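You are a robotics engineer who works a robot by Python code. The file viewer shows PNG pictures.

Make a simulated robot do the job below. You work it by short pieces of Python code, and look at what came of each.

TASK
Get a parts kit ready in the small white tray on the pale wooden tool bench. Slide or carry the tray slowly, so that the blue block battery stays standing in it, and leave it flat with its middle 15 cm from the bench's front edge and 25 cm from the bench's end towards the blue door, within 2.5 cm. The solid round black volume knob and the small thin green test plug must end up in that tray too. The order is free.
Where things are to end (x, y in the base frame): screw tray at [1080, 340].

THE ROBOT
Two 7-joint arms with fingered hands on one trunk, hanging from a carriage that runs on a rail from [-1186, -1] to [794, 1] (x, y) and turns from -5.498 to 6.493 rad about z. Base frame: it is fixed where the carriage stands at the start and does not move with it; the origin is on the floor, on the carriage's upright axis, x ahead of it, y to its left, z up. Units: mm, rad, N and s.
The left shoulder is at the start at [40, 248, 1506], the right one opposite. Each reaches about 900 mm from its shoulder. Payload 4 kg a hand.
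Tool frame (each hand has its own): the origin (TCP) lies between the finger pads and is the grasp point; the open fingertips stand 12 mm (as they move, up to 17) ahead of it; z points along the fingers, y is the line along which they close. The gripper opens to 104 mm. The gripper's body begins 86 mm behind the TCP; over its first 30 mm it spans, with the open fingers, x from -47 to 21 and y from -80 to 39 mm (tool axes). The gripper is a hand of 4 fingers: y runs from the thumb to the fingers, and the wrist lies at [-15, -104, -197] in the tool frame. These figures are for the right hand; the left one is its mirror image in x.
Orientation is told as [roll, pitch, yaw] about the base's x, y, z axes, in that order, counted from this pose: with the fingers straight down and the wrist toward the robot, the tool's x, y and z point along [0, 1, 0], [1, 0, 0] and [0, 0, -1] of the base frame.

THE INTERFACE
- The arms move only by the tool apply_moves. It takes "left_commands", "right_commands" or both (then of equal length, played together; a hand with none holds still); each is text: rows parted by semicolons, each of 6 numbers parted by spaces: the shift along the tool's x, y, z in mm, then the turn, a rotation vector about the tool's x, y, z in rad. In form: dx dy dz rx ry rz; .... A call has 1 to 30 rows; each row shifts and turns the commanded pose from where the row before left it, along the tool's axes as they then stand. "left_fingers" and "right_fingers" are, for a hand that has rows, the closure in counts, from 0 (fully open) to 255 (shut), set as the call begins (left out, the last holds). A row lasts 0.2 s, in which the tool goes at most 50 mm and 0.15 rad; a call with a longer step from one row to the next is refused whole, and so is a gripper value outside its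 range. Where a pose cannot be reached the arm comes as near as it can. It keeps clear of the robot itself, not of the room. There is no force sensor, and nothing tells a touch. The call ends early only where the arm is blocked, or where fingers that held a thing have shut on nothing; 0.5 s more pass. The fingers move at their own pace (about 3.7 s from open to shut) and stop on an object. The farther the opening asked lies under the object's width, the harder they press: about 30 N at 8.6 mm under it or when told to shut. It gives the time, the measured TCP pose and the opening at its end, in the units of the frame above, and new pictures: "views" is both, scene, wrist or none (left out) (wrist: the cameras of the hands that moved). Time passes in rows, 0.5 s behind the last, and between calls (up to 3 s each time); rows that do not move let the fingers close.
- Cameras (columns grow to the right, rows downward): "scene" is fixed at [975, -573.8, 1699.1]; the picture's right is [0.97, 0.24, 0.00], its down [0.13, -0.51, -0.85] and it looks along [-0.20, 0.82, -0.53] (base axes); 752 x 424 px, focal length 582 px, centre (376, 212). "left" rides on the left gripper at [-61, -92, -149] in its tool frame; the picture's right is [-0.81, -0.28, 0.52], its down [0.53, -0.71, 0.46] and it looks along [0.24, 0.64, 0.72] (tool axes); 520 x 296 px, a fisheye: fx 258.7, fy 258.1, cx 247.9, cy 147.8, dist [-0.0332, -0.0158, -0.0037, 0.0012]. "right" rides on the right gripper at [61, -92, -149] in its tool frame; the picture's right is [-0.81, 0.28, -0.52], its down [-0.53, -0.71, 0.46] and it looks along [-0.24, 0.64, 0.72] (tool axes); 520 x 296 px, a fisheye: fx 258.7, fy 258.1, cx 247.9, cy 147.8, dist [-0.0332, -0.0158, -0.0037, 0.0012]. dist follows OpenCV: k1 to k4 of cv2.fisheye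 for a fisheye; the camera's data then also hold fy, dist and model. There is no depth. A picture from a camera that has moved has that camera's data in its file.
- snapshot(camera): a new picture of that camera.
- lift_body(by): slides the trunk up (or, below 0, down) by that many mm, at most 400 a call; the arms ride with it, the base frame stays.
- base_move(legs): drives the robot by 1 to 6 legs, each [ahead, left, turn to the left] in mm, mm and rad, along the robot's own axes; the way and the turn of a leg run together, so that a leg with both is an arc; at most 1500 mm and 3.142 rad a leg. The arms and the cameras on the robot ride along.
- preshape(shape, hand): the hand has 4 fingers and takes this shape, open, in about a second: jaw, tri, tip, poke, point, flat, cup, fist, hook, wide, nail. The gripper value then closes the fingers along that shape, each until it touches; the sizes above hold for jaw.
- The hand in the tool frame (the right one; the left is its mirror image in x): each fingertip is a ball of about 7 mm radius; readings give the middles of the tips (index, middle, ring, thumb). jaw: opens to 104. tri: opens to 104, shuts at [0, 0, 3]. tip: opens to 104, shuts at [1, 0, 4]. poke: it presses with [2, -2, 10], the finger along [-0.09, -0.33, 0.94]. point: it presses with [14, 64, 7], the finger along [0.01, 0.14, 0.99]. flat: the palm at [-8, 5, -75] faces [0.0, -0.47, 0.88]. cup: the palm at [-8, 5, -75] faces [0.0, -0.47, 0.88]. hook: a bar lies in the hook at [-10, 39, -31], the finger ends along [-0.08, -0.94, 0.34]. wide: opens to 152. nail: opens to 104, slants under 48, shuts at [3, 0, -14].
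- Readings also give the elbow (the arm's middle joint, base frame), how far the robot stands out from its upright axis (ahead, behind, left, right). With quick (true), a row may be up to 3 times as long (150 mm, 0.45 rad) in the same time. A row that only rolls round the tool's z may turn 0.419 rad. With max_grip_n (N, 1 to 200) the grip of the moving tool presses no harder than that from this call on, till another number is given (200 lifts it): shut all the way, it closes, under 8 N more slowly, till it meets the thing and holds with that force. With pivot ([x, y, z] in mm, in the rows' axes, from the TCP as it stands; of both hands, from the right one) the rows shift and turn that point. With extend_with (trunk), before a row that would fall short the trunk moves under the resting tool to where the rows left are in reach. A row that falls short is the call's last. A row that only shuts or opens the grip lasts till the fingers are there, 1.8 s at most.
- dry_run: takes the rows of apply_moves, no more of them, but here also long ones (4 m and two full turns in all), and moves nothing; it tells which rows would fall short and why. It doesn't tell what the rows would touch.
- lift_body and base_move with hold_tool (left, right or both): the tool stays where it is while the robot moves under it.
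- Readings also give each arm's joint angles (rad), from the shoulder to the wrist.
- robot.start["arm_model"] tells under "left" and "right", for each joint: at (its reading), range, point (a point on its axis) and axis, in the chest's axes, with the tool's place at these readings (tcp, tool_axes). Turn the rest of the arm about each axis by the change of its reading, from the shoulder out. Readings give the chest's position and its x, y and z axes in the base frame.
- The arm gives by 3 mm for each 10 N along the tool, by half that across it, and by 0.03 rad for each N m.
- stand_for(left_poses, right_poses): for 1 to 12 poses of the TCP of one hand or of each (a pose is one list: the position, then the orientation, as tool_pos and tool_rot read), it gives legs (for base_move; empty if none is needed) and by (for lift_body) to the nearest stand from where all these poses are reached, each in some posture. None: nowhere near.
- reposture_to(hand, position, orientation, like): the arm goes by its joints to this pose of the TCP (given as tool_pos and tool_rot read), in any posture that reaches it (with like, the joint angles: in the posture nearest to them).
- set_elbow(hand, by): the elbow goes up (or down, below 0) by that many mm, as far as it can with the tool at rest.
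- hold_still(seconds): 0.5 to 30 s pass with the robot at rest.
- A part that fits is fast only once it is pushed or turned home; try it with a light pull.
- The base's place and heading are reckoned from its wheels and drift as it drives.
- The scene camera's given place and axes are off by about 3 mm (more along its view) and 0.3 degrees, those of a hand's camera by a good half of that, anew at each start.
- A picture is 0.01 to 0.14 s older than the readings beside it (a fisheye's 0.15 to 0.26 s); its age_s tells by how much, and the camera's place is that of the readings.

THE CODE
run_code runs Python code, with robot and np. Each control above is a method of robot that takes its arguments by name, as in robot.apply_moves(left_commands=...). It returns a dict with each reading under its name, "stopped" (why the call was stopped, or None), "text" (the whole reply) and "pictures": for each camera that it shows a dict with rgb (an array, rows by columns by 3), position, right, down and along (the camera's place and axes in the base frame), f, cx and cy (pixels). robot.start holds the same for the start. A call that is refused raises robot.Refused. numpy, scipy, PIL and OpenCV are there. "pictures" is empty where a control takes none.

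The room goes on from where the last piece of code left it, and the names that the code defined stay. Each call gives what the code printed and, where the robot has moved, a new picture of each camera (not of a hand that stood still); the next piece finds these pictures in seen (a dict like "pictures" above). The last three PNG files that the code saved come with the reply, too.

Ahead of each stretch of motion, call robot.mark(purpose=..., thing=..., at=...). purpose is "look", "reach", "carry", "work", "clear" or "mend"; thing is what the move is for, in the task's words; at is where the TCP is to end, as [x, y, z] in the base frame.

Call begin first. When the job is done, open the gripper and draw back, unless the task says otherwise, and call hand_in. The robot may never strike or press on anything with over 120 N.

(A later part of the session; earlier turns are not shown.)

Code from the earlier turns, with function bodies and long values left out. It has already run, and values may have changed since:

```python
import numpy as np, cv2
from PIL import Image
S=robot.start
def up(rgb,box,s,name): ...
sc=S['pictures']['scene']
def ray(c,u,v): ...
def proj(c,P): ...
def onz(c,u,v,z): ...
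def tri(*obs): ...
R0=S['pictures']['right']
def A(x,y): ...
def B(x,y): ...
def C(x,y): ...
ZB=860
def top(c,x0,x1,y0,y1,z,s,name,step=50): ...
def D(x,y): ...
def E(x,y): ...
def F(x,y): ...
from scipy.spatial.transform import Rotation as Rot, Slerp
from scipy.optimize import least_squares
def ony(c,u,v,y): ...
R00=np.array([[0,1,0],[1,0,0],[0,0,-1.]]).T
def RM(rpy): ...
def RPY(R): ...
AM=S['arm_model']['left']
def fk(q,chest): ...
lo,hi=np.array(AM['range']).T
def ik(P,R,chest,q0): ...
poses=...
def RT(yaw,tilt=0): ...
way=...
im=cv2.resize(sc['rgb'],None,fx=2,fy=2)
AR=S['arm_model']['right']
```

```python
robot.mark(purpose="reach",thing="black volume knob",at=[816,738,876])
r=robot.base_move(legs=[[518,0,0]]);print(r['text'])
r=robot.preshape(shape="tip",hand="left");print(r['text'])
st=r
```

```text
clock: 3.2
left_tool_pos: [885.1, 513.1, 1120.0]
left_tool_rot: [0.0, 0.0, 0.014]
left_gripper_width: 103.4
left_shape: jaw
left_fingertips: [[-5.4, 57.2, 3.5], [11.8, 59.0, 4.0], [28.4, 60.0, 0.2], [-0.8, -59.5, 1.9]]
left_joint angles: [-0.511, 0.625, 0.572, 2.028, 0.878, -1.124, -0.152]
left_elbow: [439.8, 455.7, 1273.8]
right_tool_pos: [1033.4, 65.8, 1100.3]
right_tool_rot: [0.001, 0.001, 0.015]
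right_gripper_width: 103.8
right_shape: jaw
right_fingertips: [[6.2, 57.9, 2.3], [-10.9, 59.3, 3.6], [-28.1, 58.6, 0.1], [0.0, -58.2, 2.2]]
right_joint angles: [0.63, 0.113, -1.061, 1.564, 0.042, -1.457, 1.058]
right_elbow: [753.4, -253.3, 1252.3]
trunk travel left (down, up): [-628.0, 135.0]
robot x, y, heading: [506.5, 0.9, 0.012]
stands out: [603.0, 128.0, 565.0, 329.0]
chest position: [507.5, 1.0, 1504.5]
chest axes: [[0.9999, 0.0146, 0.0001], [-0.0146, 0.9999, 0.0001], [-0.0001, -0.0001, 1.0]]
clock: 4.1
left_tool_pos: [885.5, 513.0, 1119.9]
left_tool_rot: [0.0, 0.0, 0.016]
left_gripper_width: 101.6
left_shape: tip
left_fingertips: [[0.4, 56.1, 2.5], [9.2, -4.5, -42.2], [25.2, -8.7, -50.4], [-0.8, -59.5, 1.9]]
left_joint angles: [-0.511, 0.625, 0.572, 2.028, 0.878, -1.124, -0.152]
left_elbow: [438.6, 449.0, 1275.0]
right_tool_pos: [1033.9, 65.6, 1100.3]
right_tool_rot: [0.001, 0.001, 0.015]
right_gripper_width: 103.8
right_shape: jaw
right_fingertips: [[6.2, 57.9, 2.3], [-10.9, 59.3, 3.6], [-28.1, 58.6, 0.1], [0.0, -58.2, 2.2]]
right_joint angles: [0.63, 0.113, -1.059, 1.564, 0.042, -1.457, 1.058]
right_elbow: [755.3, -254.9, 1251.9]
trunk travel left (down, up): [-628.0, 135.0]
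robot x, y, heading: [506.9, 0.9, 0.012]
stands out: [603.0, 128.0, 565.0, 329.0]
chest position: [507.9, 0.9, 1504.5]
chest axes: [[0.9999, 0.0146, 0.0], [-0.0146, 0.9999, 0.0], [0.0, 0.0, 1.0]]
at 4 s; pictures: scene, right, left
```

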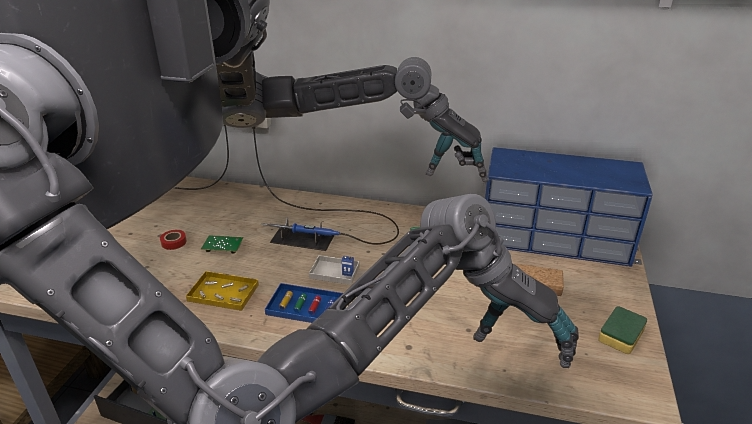

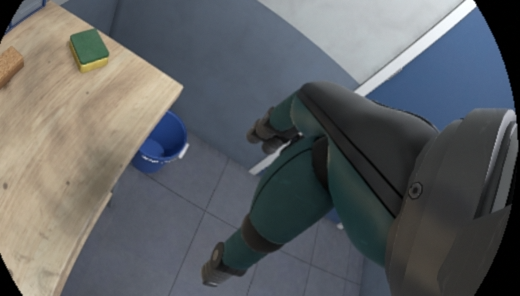

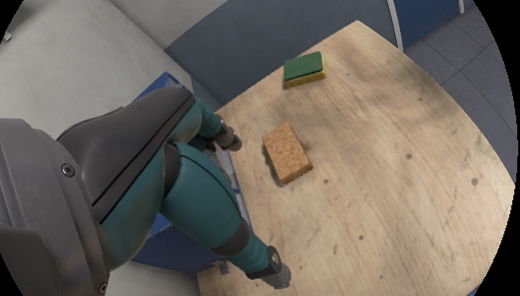

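```python
from scipy.interpolate import CubicSpline
top(seen['left'],750,1400,130,720,ZB,1.8,'a.png')
top(seen['right'],750,1400,130,720,ZB,1.8,'b.png')
top(sc,750,1400,130,720,ZB,1.8,'c.png')
def cur(): return np.array(st['left_tool_pos'],float),RM(st['left_tool_rot'])
def rows_of(poses,start=None):
    P,R=start or cur();out=[]
    for P1,R1 in poses:
        d=R.T@(np.array(P1,float)-P);w=Rot.from_matrix(R.T@R1).as_rotvec()
        out.append(np.r_[d,w]);P,R=np.array(P1,float),R1
    return np.array(out)
def txt(rows): return '; '.join(' '.join(['%.3f'%v for v in r[:3]]+['%.5f'%v for v in r[3:]]) for r in rows)
def ease(n,k=3):
    w=np.array([min(1,(i+.7)/k,(n-i-.3)/k) for i in range(n)]);return np.cumsum(w)/w.sum()
def bez(ctrl,R1,n,k=3,rot=(0,1),start=None):
    P,R=start or cur();pts=np.array([P]+[np.array(c,float) for c in ctrl])
    t=np.linspace(0,1,400)[:,None];m=len(pts)-1
    from math import comb
    Cv=sum(comb(m,i)*t**i*(1-t)**(m-i)*pts[i] for i in range(m+1))
    s=np.r_[0,np.cumsum(np.linalg.norm(np.diff(Cv,axis=0),axis=1))];s/=s[-1]
    sl=Slerp([0,1],Rot.from_matrix([R,R1]))
    return [(np.array([np.interp(u,s,Cv[:,j]) for j in range(3)]),sl(np.clip((u-rot[0])/(rot[1]-rot[0]),0,1)).as_matrix()) for u in ease(n,k)]
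def show(r):
    for k in ('stopped','clock','left_tool_pos','left_tool_rot','left_gripper_width','left_fingertips','left_joint angles','left_elbow','chest position'): print(k,r.get(k))
    P,R=cur();print('tips',[(P+R@np.array(t)).round(1).tolist() for t in r['left_fingertips']])
def go(poses,**kw):
    global st
    st=robot.apply_moves(left_commands=txt(rows_of(poses)),**kw);show(st);return st
RK=RT(0,10)
pre=np.array([816,738,877])-RK[:,2]*65
path=bez([[820,600,1090],pre-RK[:,2]*70,pre],RK,11)
rw=rows_of(path);print(np.linalg.norm(rw[:,:3],axis=1).round(),pre)
print(robot.dry_run(left_commands=txt(rows_of(path+[([816,738,875],RK),([816,725,940],RK),([608,452,940],RT(60,10)),([608,452,878],RT(60,10)),([778,672,900],RT(106)),([778,672,855],RT(106)),([635,451,940],RT(90)),([635,451,874],RT(90)),([1090,337,874],RT(90))])))['text'])
```

```text
[ 8. 20. 32. 36. 36. 36. 36. 36. 32. 20.  8.] [816.         726.71286845 941.01250395]
left hand would fall short: row 20 (row 20: the arm is stretched; short by 9.0 mm and 0.0 rad; the last pose is in reach with the trunk moved by -100.0 mm; with extend_with the robot looks for a place from which the rows are in reach)
left fingertips at the last pose, as now bent (base frame): [[1090.0, 393.0, 872.0], [1081.0, 333.0, 918.0], [1065.0, 329.0, 926.0], [1090.0, 278.0, 873.0]]
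at 4 s; pictures: scene, a.png, b.png, c.png
```

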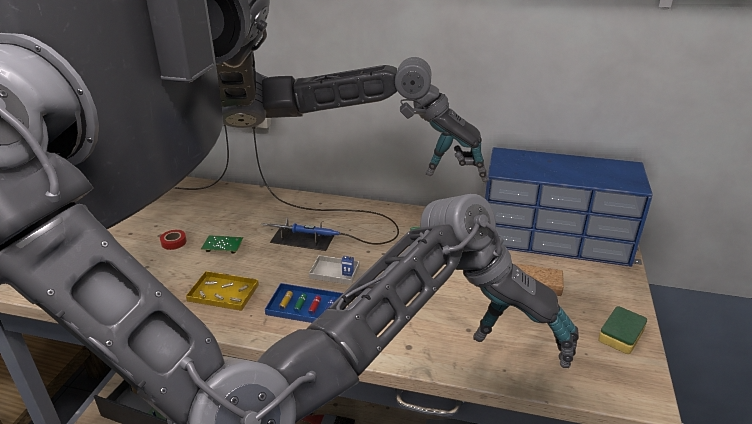

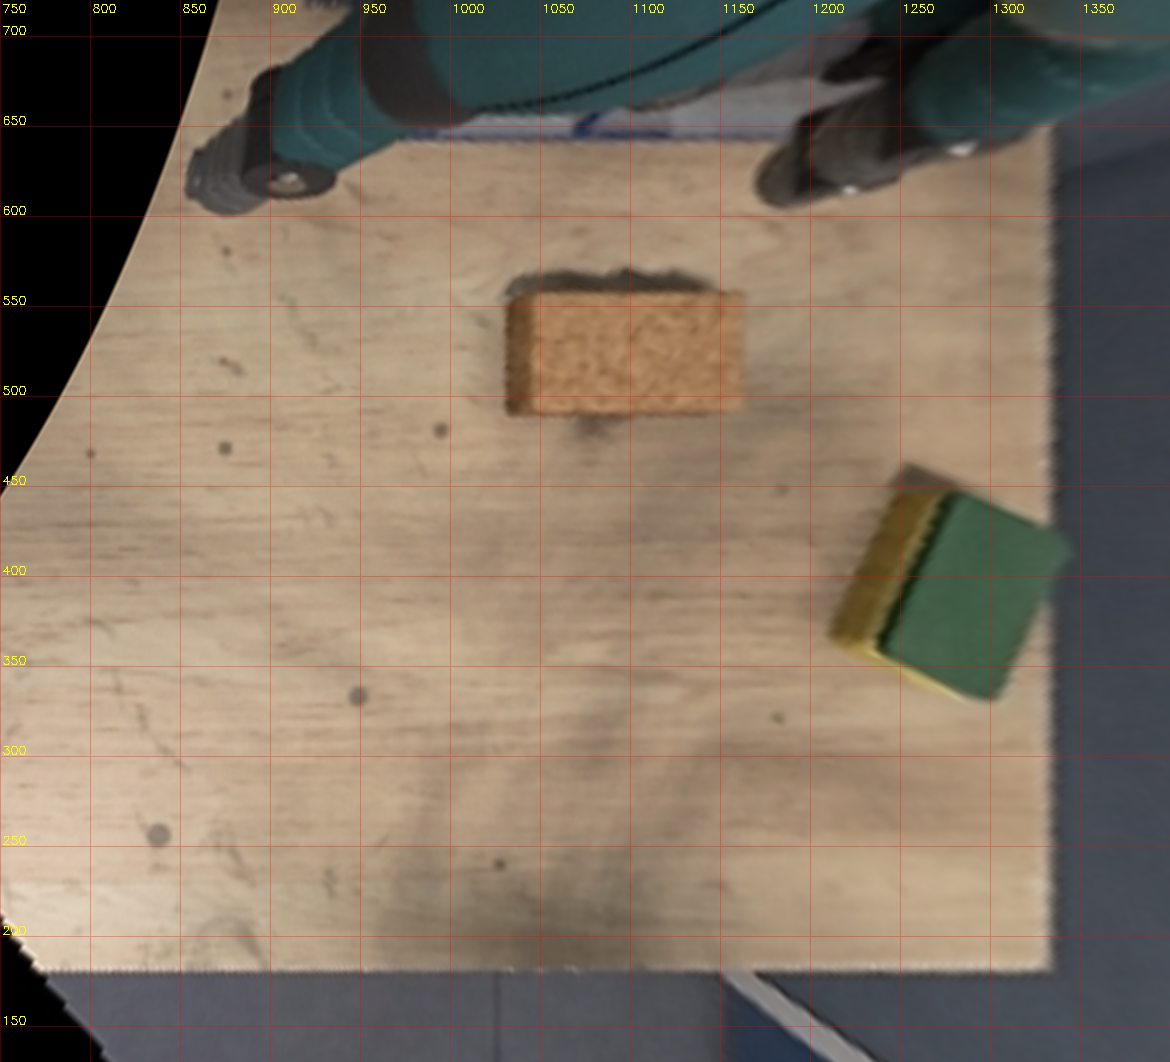

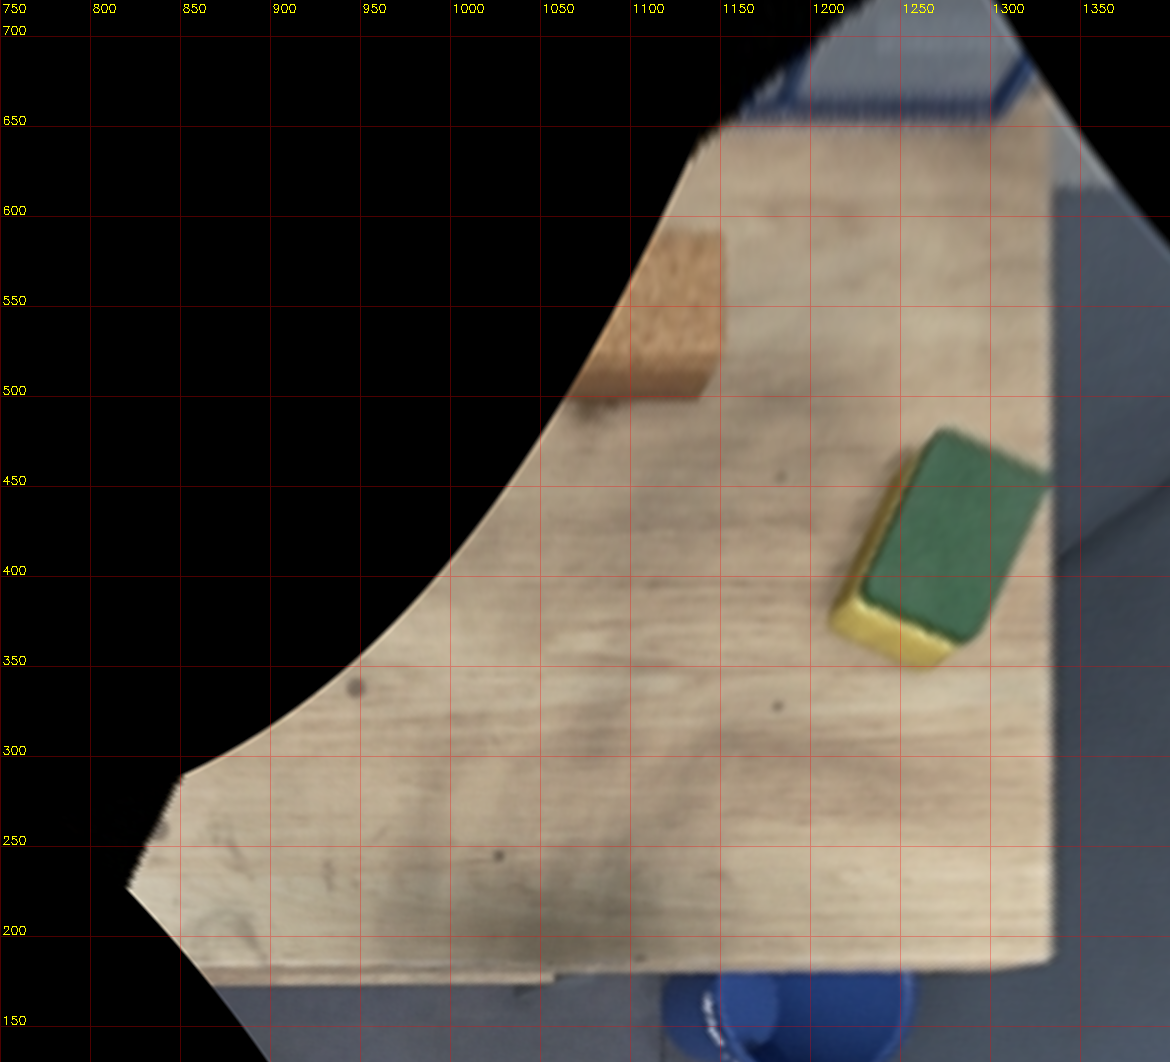

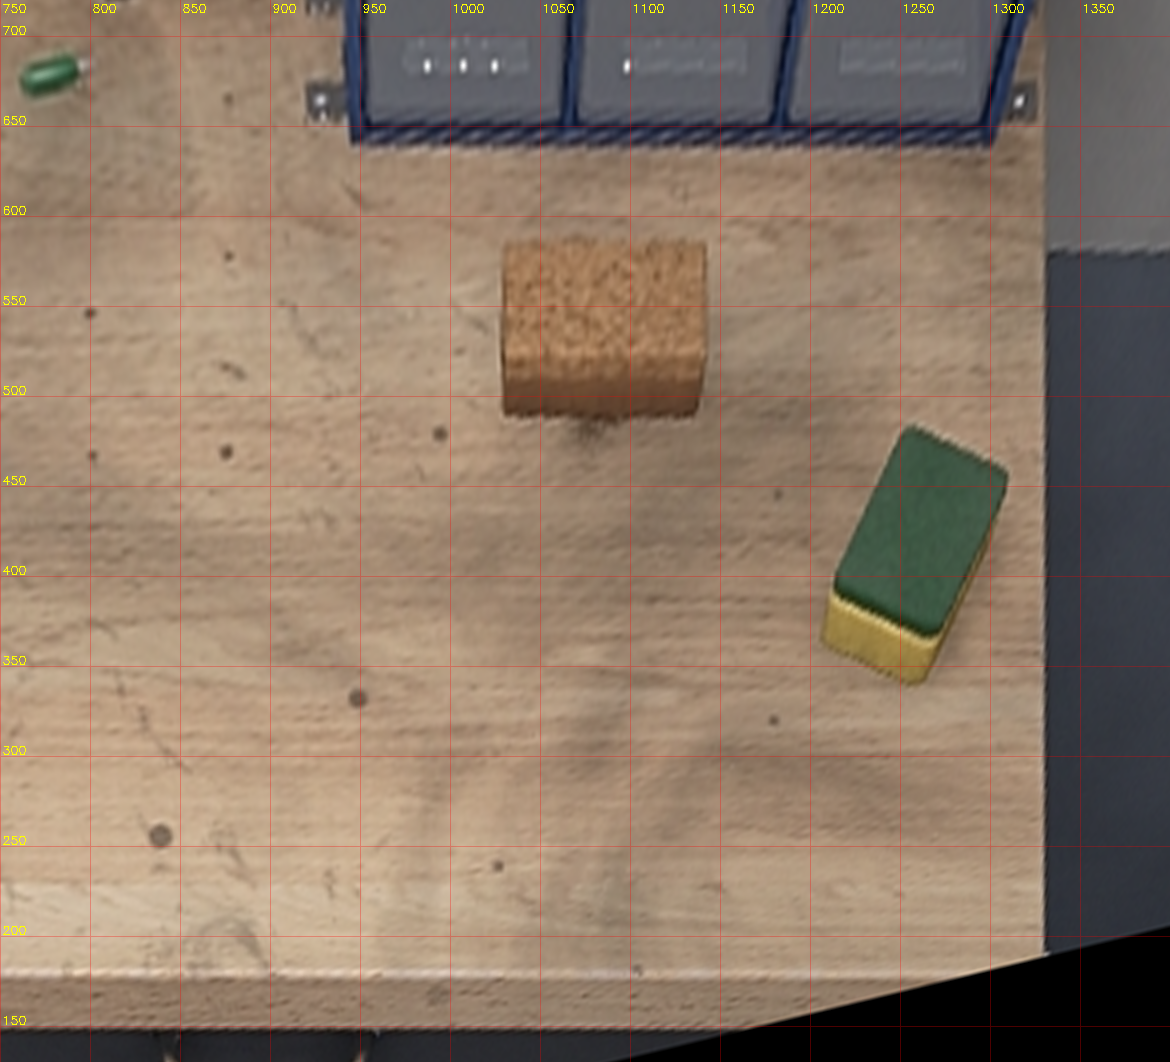

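```python
test=[([816,726,940],RK),([816,738,875],RK),([816,725,940],RK),([608,452,945],RT(60,10)),([608,452,878],RT(60,10)),([608,452,945],RT(60,10)),([778,672,900],RT(106)),([778,672,855],RT(106)),([605,451,935],RT(90)),([635,451,874],RT(90)),([1095,335,874],RT(90))]
print(robot.dry_run(left_commands=txt(rows_of([(np.array(p)+[0,0,40],R) for p,R in test])))['text'])
```

```text
every row is in reach
left fingertips at the last pose, as now bent (base frame): [[1095.0, 391.0, 912.0], [1086.0, 331.0, 958.0], [1070.0, 327.0, 966.0], [1095.0, 276.0, 913.0]]
at 4 s; pictures: scene
```

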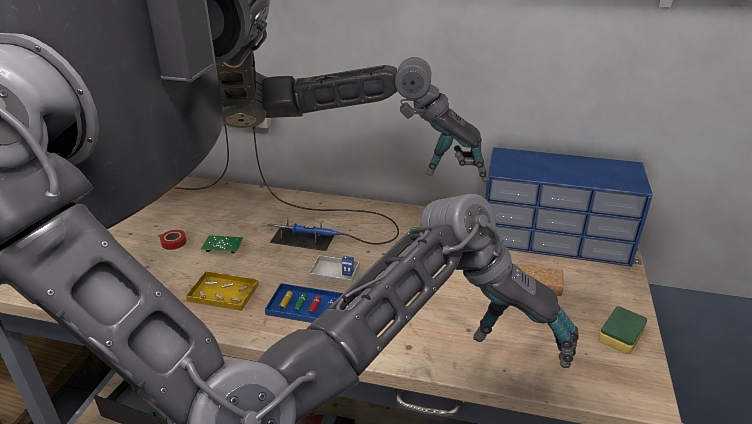

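```python
robot.mark(purpose="reach",thing="black volume knob",at=[816,738,876])
st=robot.lift_body(by=-40)
RK=RT(0,12)
pre=np.array([816,738,876])-RK[:,2]*55
go(bez([[812,575,1060],pre-RK[:,2]*70,pre],RK,10),left_fingers=110,views="wrist")
K1=st['pictures']['left']
up(K1['rgb'],(120,90,400,296),4,'a.png')
top(K1,740,900,640,810,ZB,6,'b.png',10)
```

```text
stopped None
clock 7.6
left_tool_pos [813.7, 724.7, 930.9]
left_tool_rot [0.204, 0.002, 0.001]
left_gripper_width 58.0
left_fingertips [[-0.6, 36.9, 3.6], [9.2, -4.6, -47.5], [25.5, -6.6, -56.3], [0.6, -35.9, 2.7]]
left_joint angles [-0.407, 0.677, 0.593, 1.232, 1.208, -0.744, -0.991]
left_elbow [469.6, 466.2, 1233.2]
chest position [508.0, 0.4, 1466.7]
tips [[850.6, 724.9, 927.2], [809.2, 724.1, 979.3], [807.2, 738.3, 991.2], [777.8, 725.8, 928.4]]
at 8 s; pictures: scene, right, left, a.png, b.png
```

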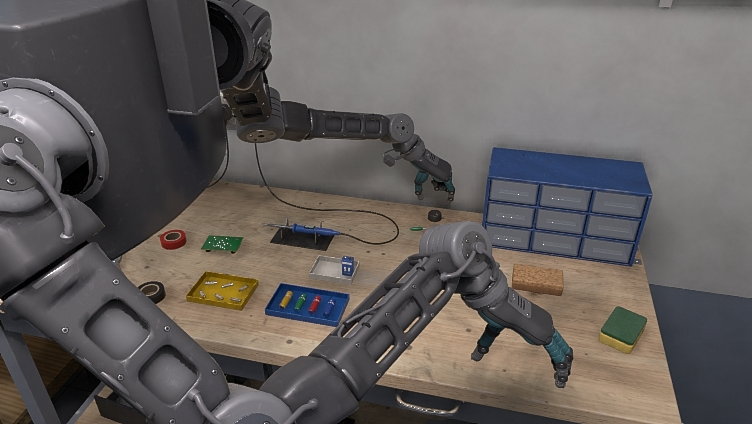

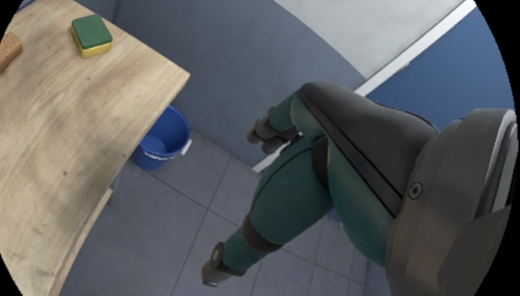

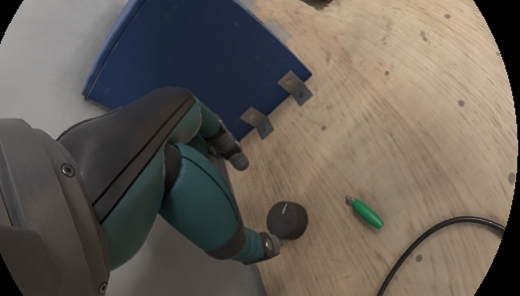

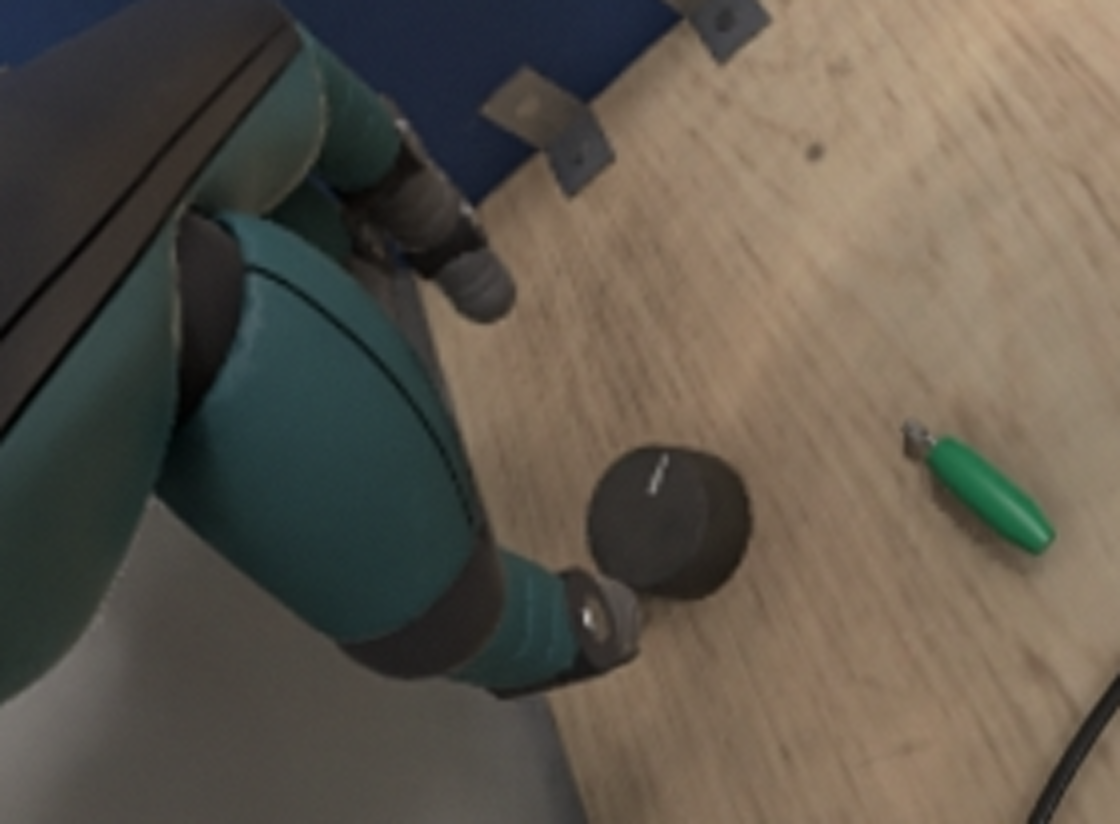

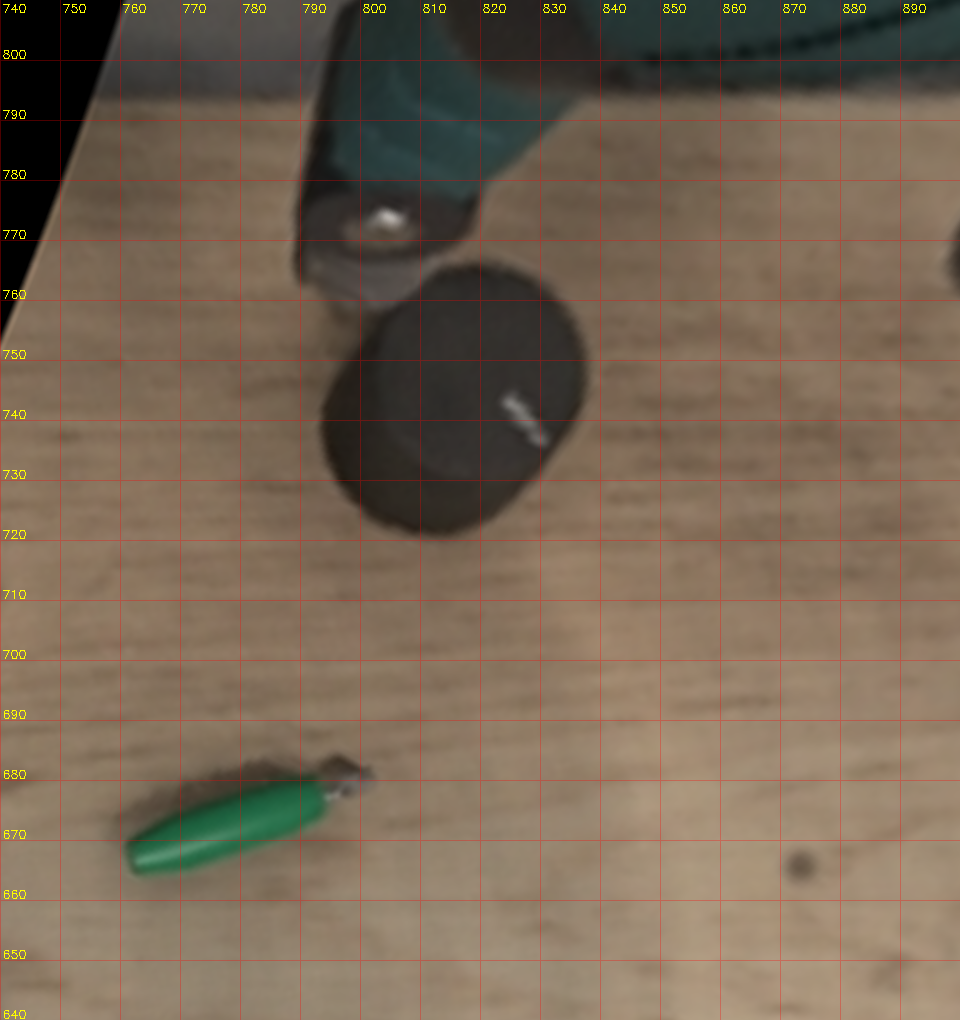

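```python
r=robot.snapshot(camera="left");print(r['text'])
K1=r['pictures']['left'];print(K1['position'])
top(K1,750,850,650,780,ZB,8,'a.png',10)
top(K1,750,850,650,780,ZB+18,8,'b.png',10)
top(K1,745,815,650,700,ZB+4,16,'c.png',10)
```

```text
taken
[ 722.3  634.1 1064.7]
at 8 s; pictures: a.png, b.png, c.png
```

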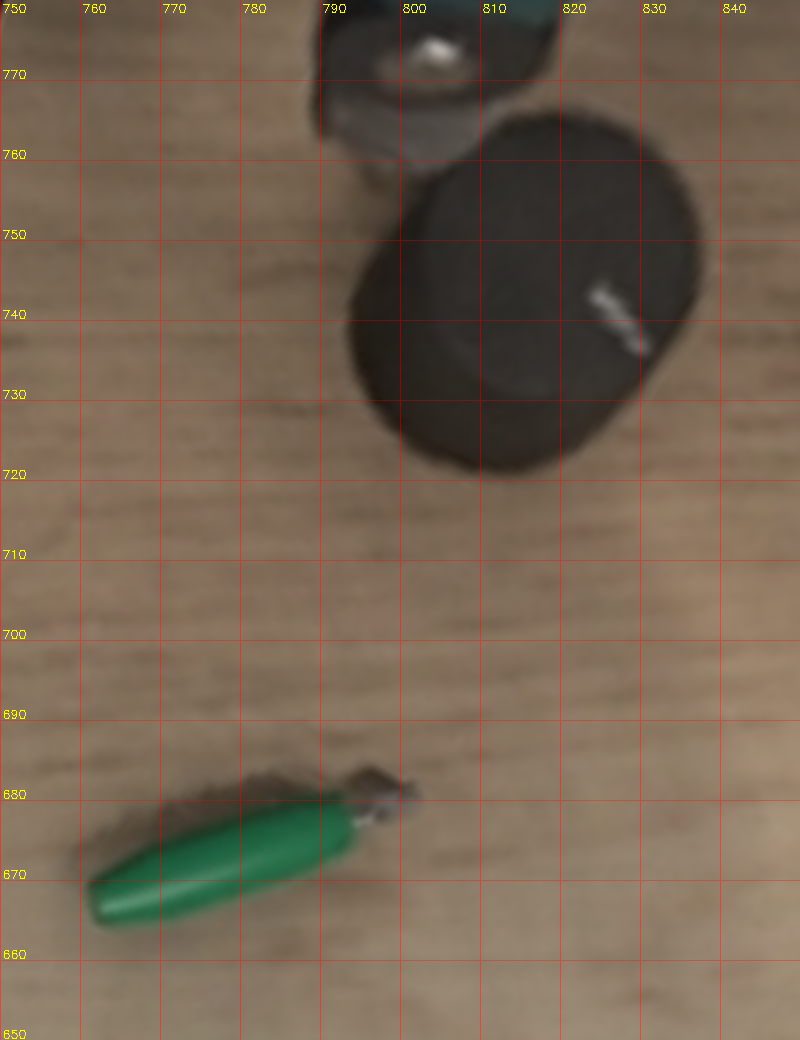

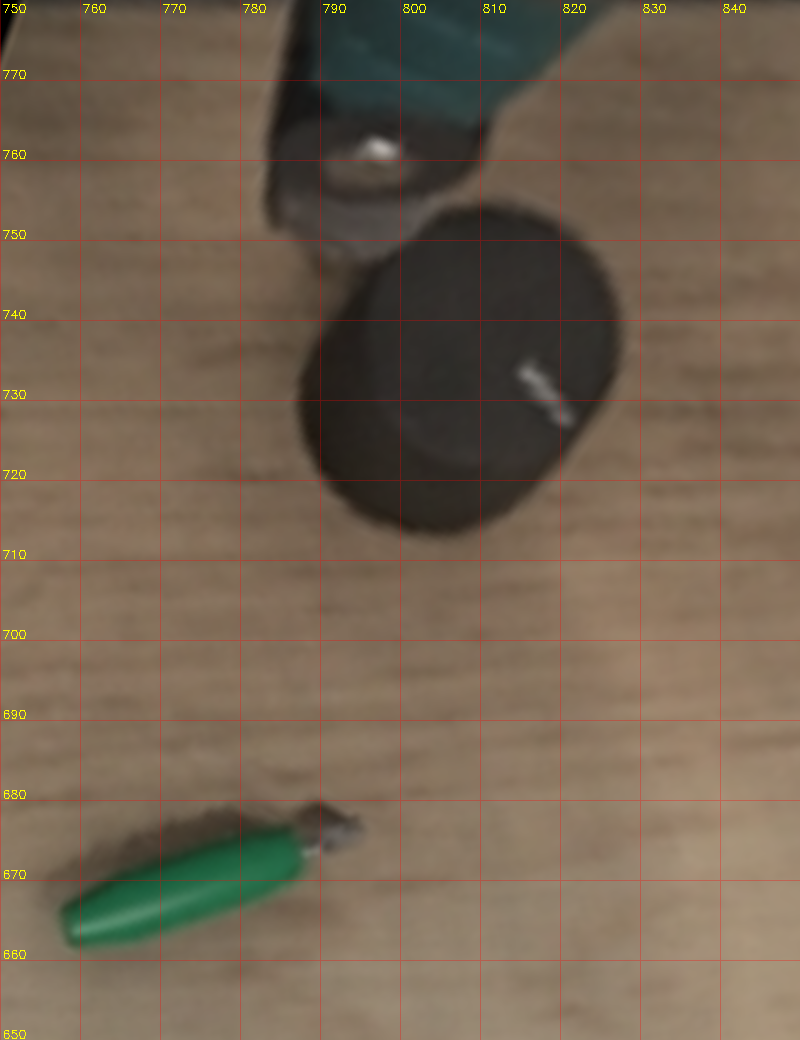

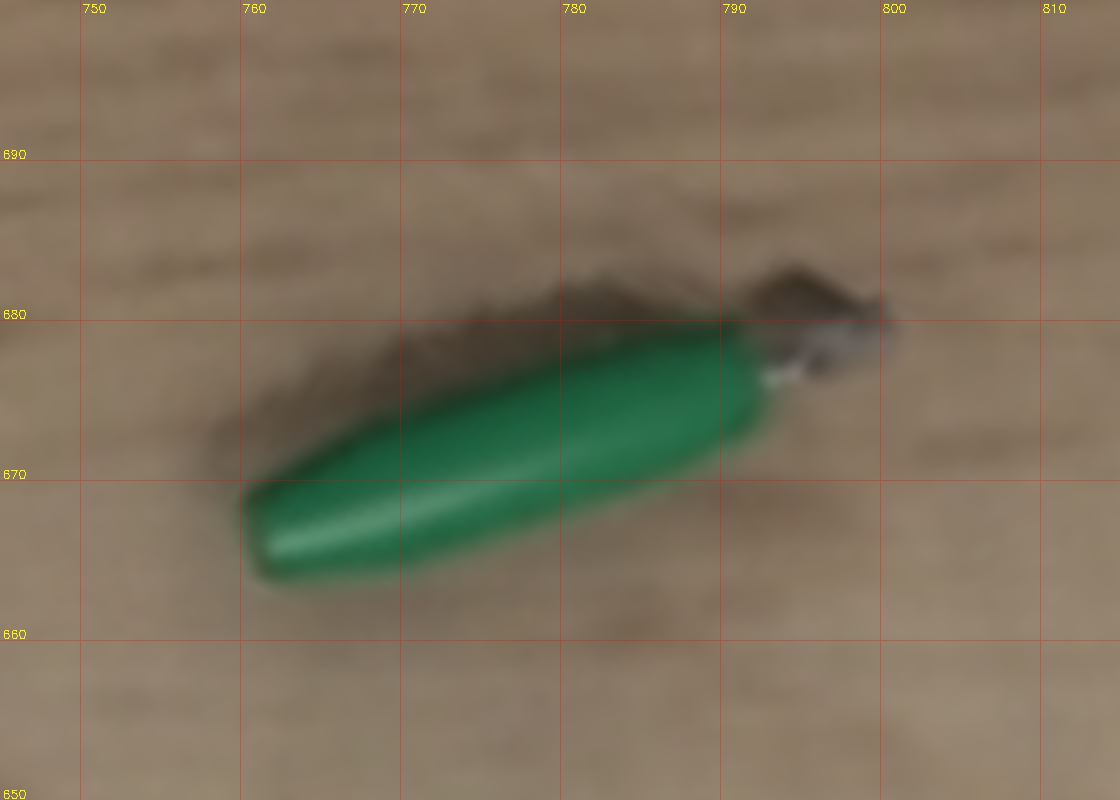

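```python
robot.mark(purpose="reach",thing="black volume knob",at=[811,738,875])
G=np.array([811.5,738.5,871.3])-RK@np.array([0,.3,3.3])
go(bez([G],RK,6),left_fingers=135,views="wrist")
K2=robot.snapshot(camera="left")['pictures']['left']
up(K2['rgb'],(160,120,360,296),5,'a.png')
top(K2,750,860,650,780,ZB+18,8,'b.png',10)
top(K2,745,815,650,700,ZB+4,16,'c.png',10)
```

```text
stopped None
clock 9.1
left_tool_pos [811.0, 739.0, 873.6]
left_tool_rot [0.215, -0.003, 0.002]
left_gripper_width 47.7
left_fingertips [[-0.6, 31.1, 4.3], [9.2, -4.6, -47.5], [25.5, -6.8, -55.6], [0.1, -33.3, 2.8]]
left_joint angles [-0.236, 0.656, 0.536, 0.948, 1.311, -0.679, -1.265]
left_elbow [509.4, 460.9, 1219.2]
chest position [508.0, 0.4, 1466.7]
tips [[842.1, 739.4, 869.4], [806.3, 737.8, 922.0], [804.0, 752.0, 933.3], [777.7, 739.6, 870.8]]
at 9 s; pictures: scene, left, a.png, b.png, c.png
```

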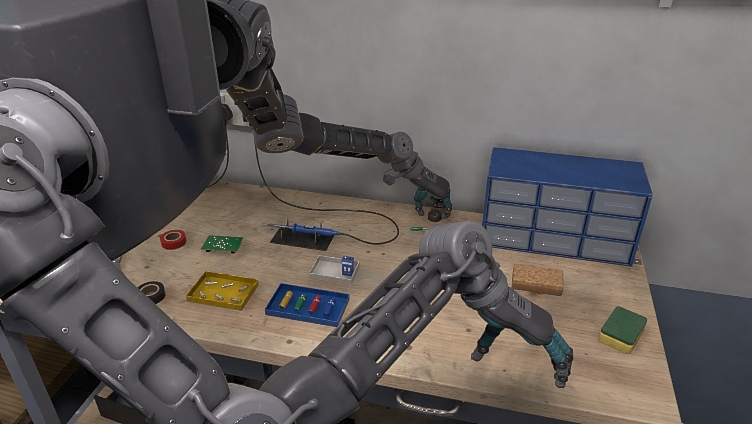

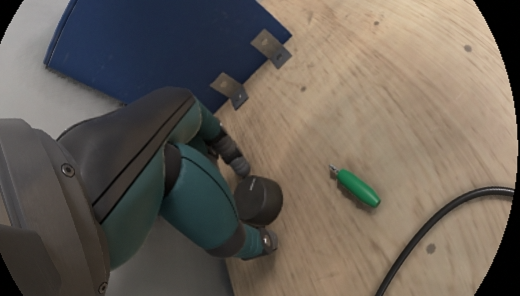

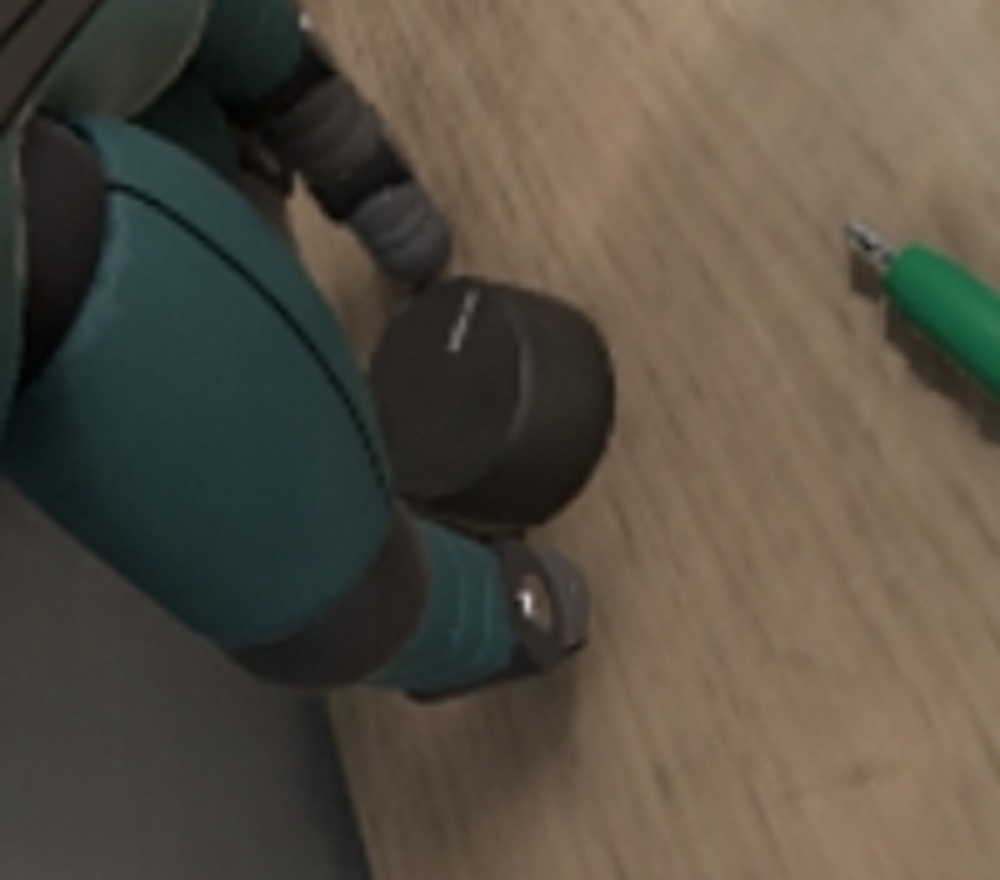

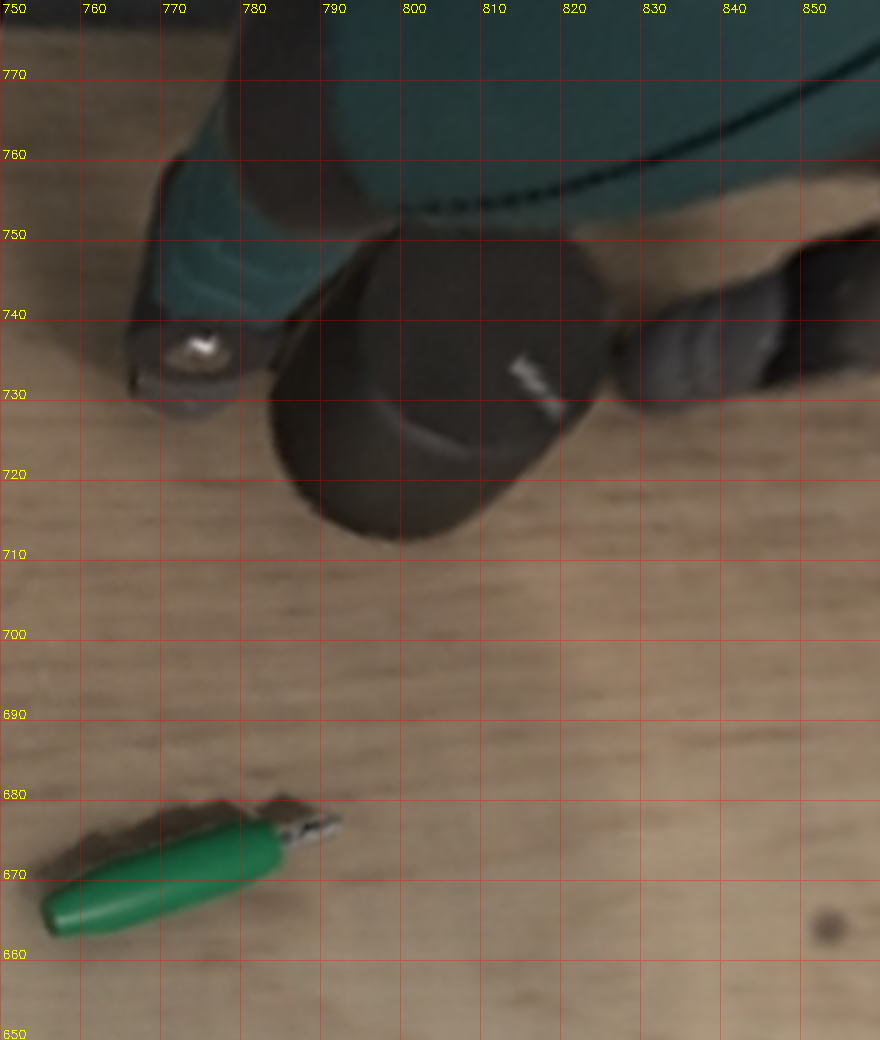

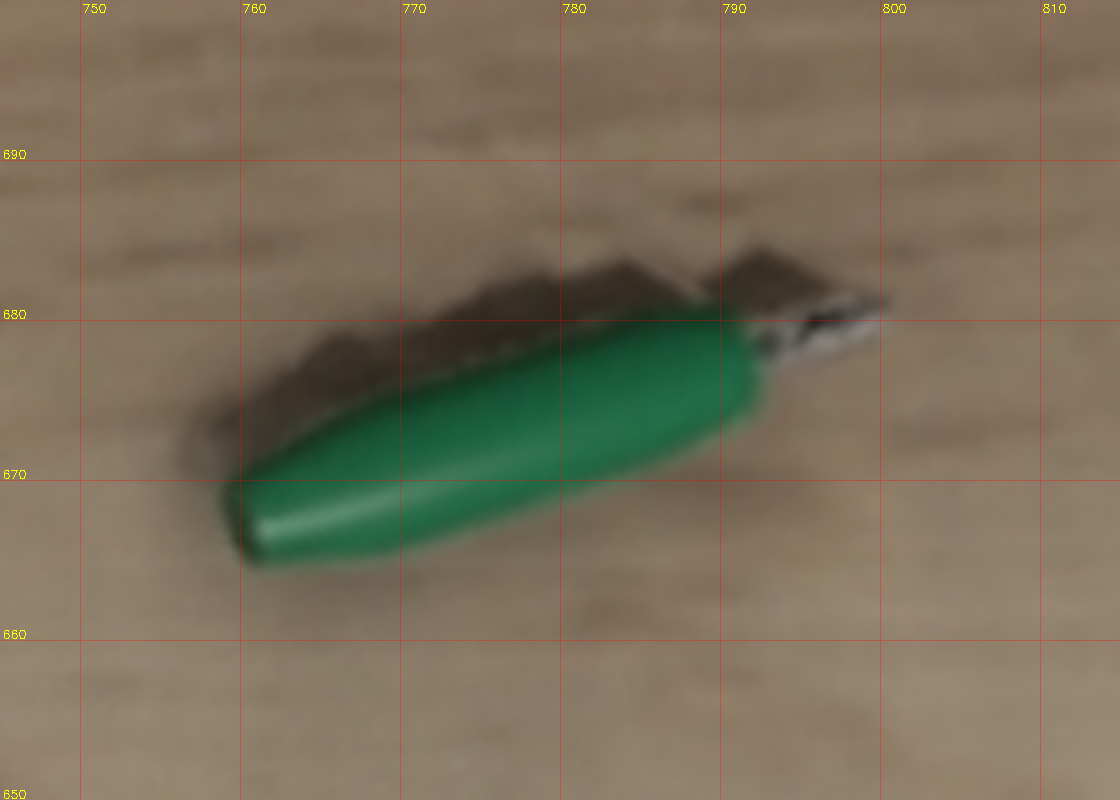

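```python
st=robot.apply_moves(left_commands="0 0 0 0 0 0",left_fingers=255,max_grip_n=10,views="wrist");show(st)
K3=robot.snapshot(camera="left")['pictures']['left']
up(K3['rgb'],(160,120,360,296),5,'a.png')
top(K3,750,860,690,780,ZB+18,8,'b.png',10)
Pk,Rk=cur()
```

```text
stopped None
clock 10.6
left_tool_pos [811.0, 739.0, 873.8]
left_tool_rot [0.215, -0.003, 0.002]
left_gripper_width 30.9
left_fingertips [[0.3, 22.5, 3.3], [8.6, -4.2, -53.3], [24.7, -6.9, -61.0], [0.0, -24.1, 3.3]]
left_joint angles [-0.237, 0.658, 0.536, 0.949, 1.309, -0.679, -1.264]
left_elbow [509.4, 460.9, 1219.2]
chest position [508.0, 0.4, 1466.7]
tips [[833.5, 740.0, 870.7], [806.6, 736.0, 927.7], [803.9, 750.1, 938.6], [786.9, 739.7, 870.5]]
at 11 s; pictures: scene, left, a.png, b.png
```

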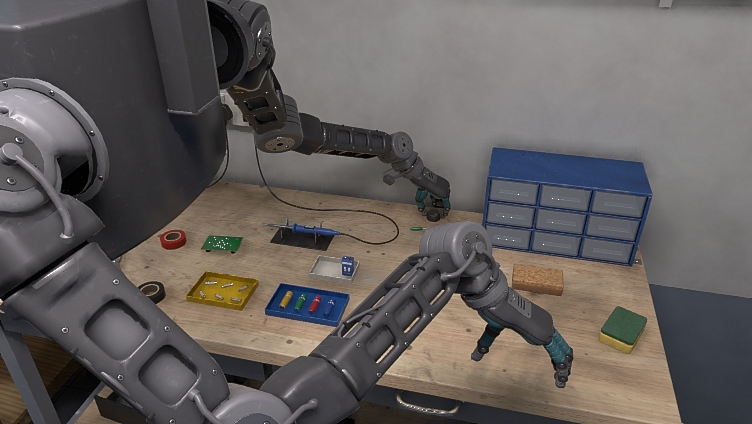

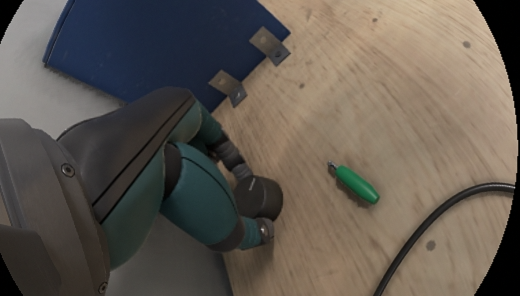

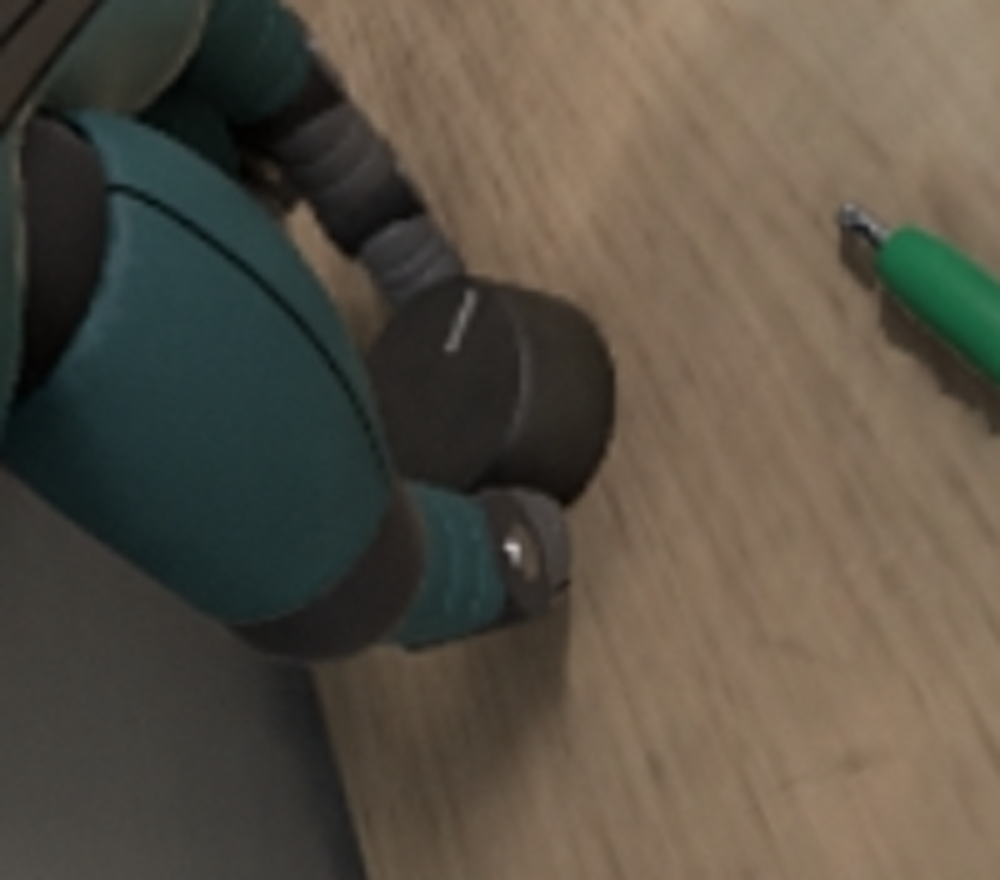

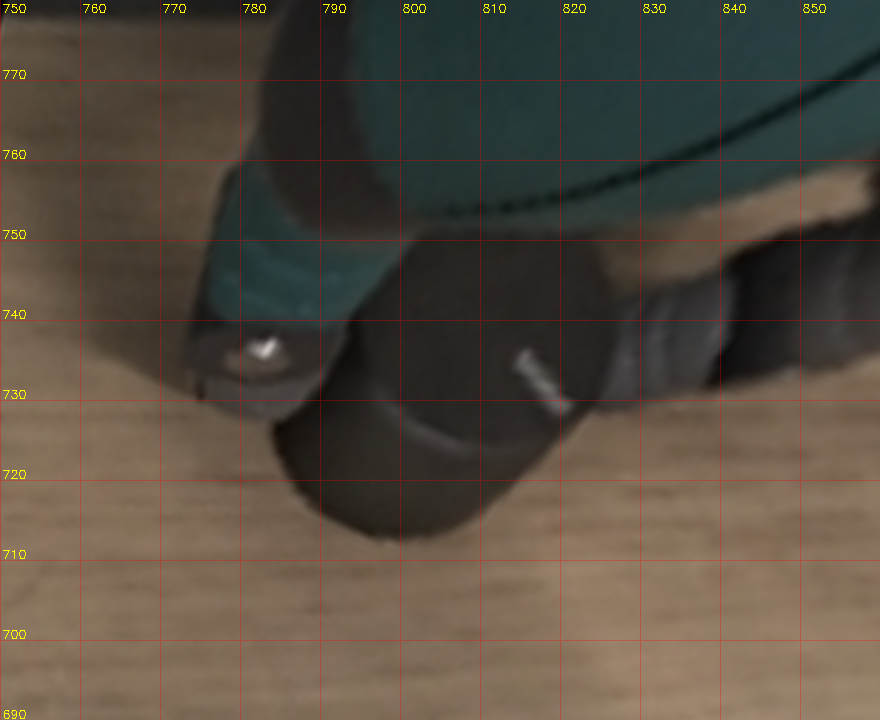

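```python
top(seen['left'],745,815,650,700,ZB+4,16,'c.png',10)
robot.mark(purpose="carry",thing="black volume knob",at=[605,457,876])
RP=Rot.from_euler('z',48,degrees=True).as_matrix()@Rk
path=bez([[811,728,1000],[612,465,1020],[605,457,928]],RP,15,rot=(.12,.92))
rw=rows_of(path);print(np.linalg.norm(rw[:,:3],axis=1).round(),np.linalg.norm(rw[:,3:],axis=1).max());print([p.round().tolist() for p,_ in path])
d=robot.dry_run(left_commands=txt(rw))['text'];print(d)
if 'every row is in reach' in d:
    go(path,views="wrist")
    T1=robot.snapshot(camera="left")['pictures']['left']
    up(T1['rgb'],(160,100,400,296),5,'a.png')
    top(T1,550,700,390,510,ZB+16,8,'b.png',10)
```

```text
[ 8. 19. 30. 34. 34. 34. 34. 34. 34. 34. 34. 34. 30. 19.  8.] 0.08445141541908066
[[811.0, 738.0, 882.0], [808.0, 733.0, 900.0], [798.0, 718.0, 924.0], [783.0, 696.0, 945.0], [766.0, 672.0, 960.0], [747.0, 646.0, 971.0], [727.0, 619.0, 979.0], [707.0, 592.0, 983.0], [687.0, 565.0, 985.0], [667.0, 538.0, 984.0], [647.0, 512.0, 979.0], [627.0, 486.0, 969.0], [612.0, 466.0, 952.0], [606.0, 458.0, 936.0], [605.0, 457.0, 928.0]]
every row is in reach
left fingertips at the last pose, as now bent (base frame): [[619.0, 476.0, 924.0], [604.0, 453.0, 981.0], [592.0, 460.0, 993.0], [588.0, 440.0, 925.0]]
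stopped None
clock 14.2
left_tool_pos [604.8, 455.4, 926.9]
left_tool_rot [0.212, -0.001, 0.837]
left_gripper_width 33.3
left_fingertips [[0.2, 22.8, 4.6], [9.4, -2.3, -58.4], [25.5, -4.3, -66.5], [1.4, -24.1, 3.0]]
left_joint angles [-1.056, -0.145, 0.412, 2.206, -0.3, -0.714, 0.674]
left_elbow [277.9, 210.3, 1281.9]
chest position [508.0, 0.4, 1466.6]
tips [[619.2, 473.1, 922.5], [605.5, 451.6, 986.0], [593.8, 459.5, 997.3], [587.2, 438.8, 924.2]]
at 14 s; pictures: scene, left, c.png, a.png, b.png
```

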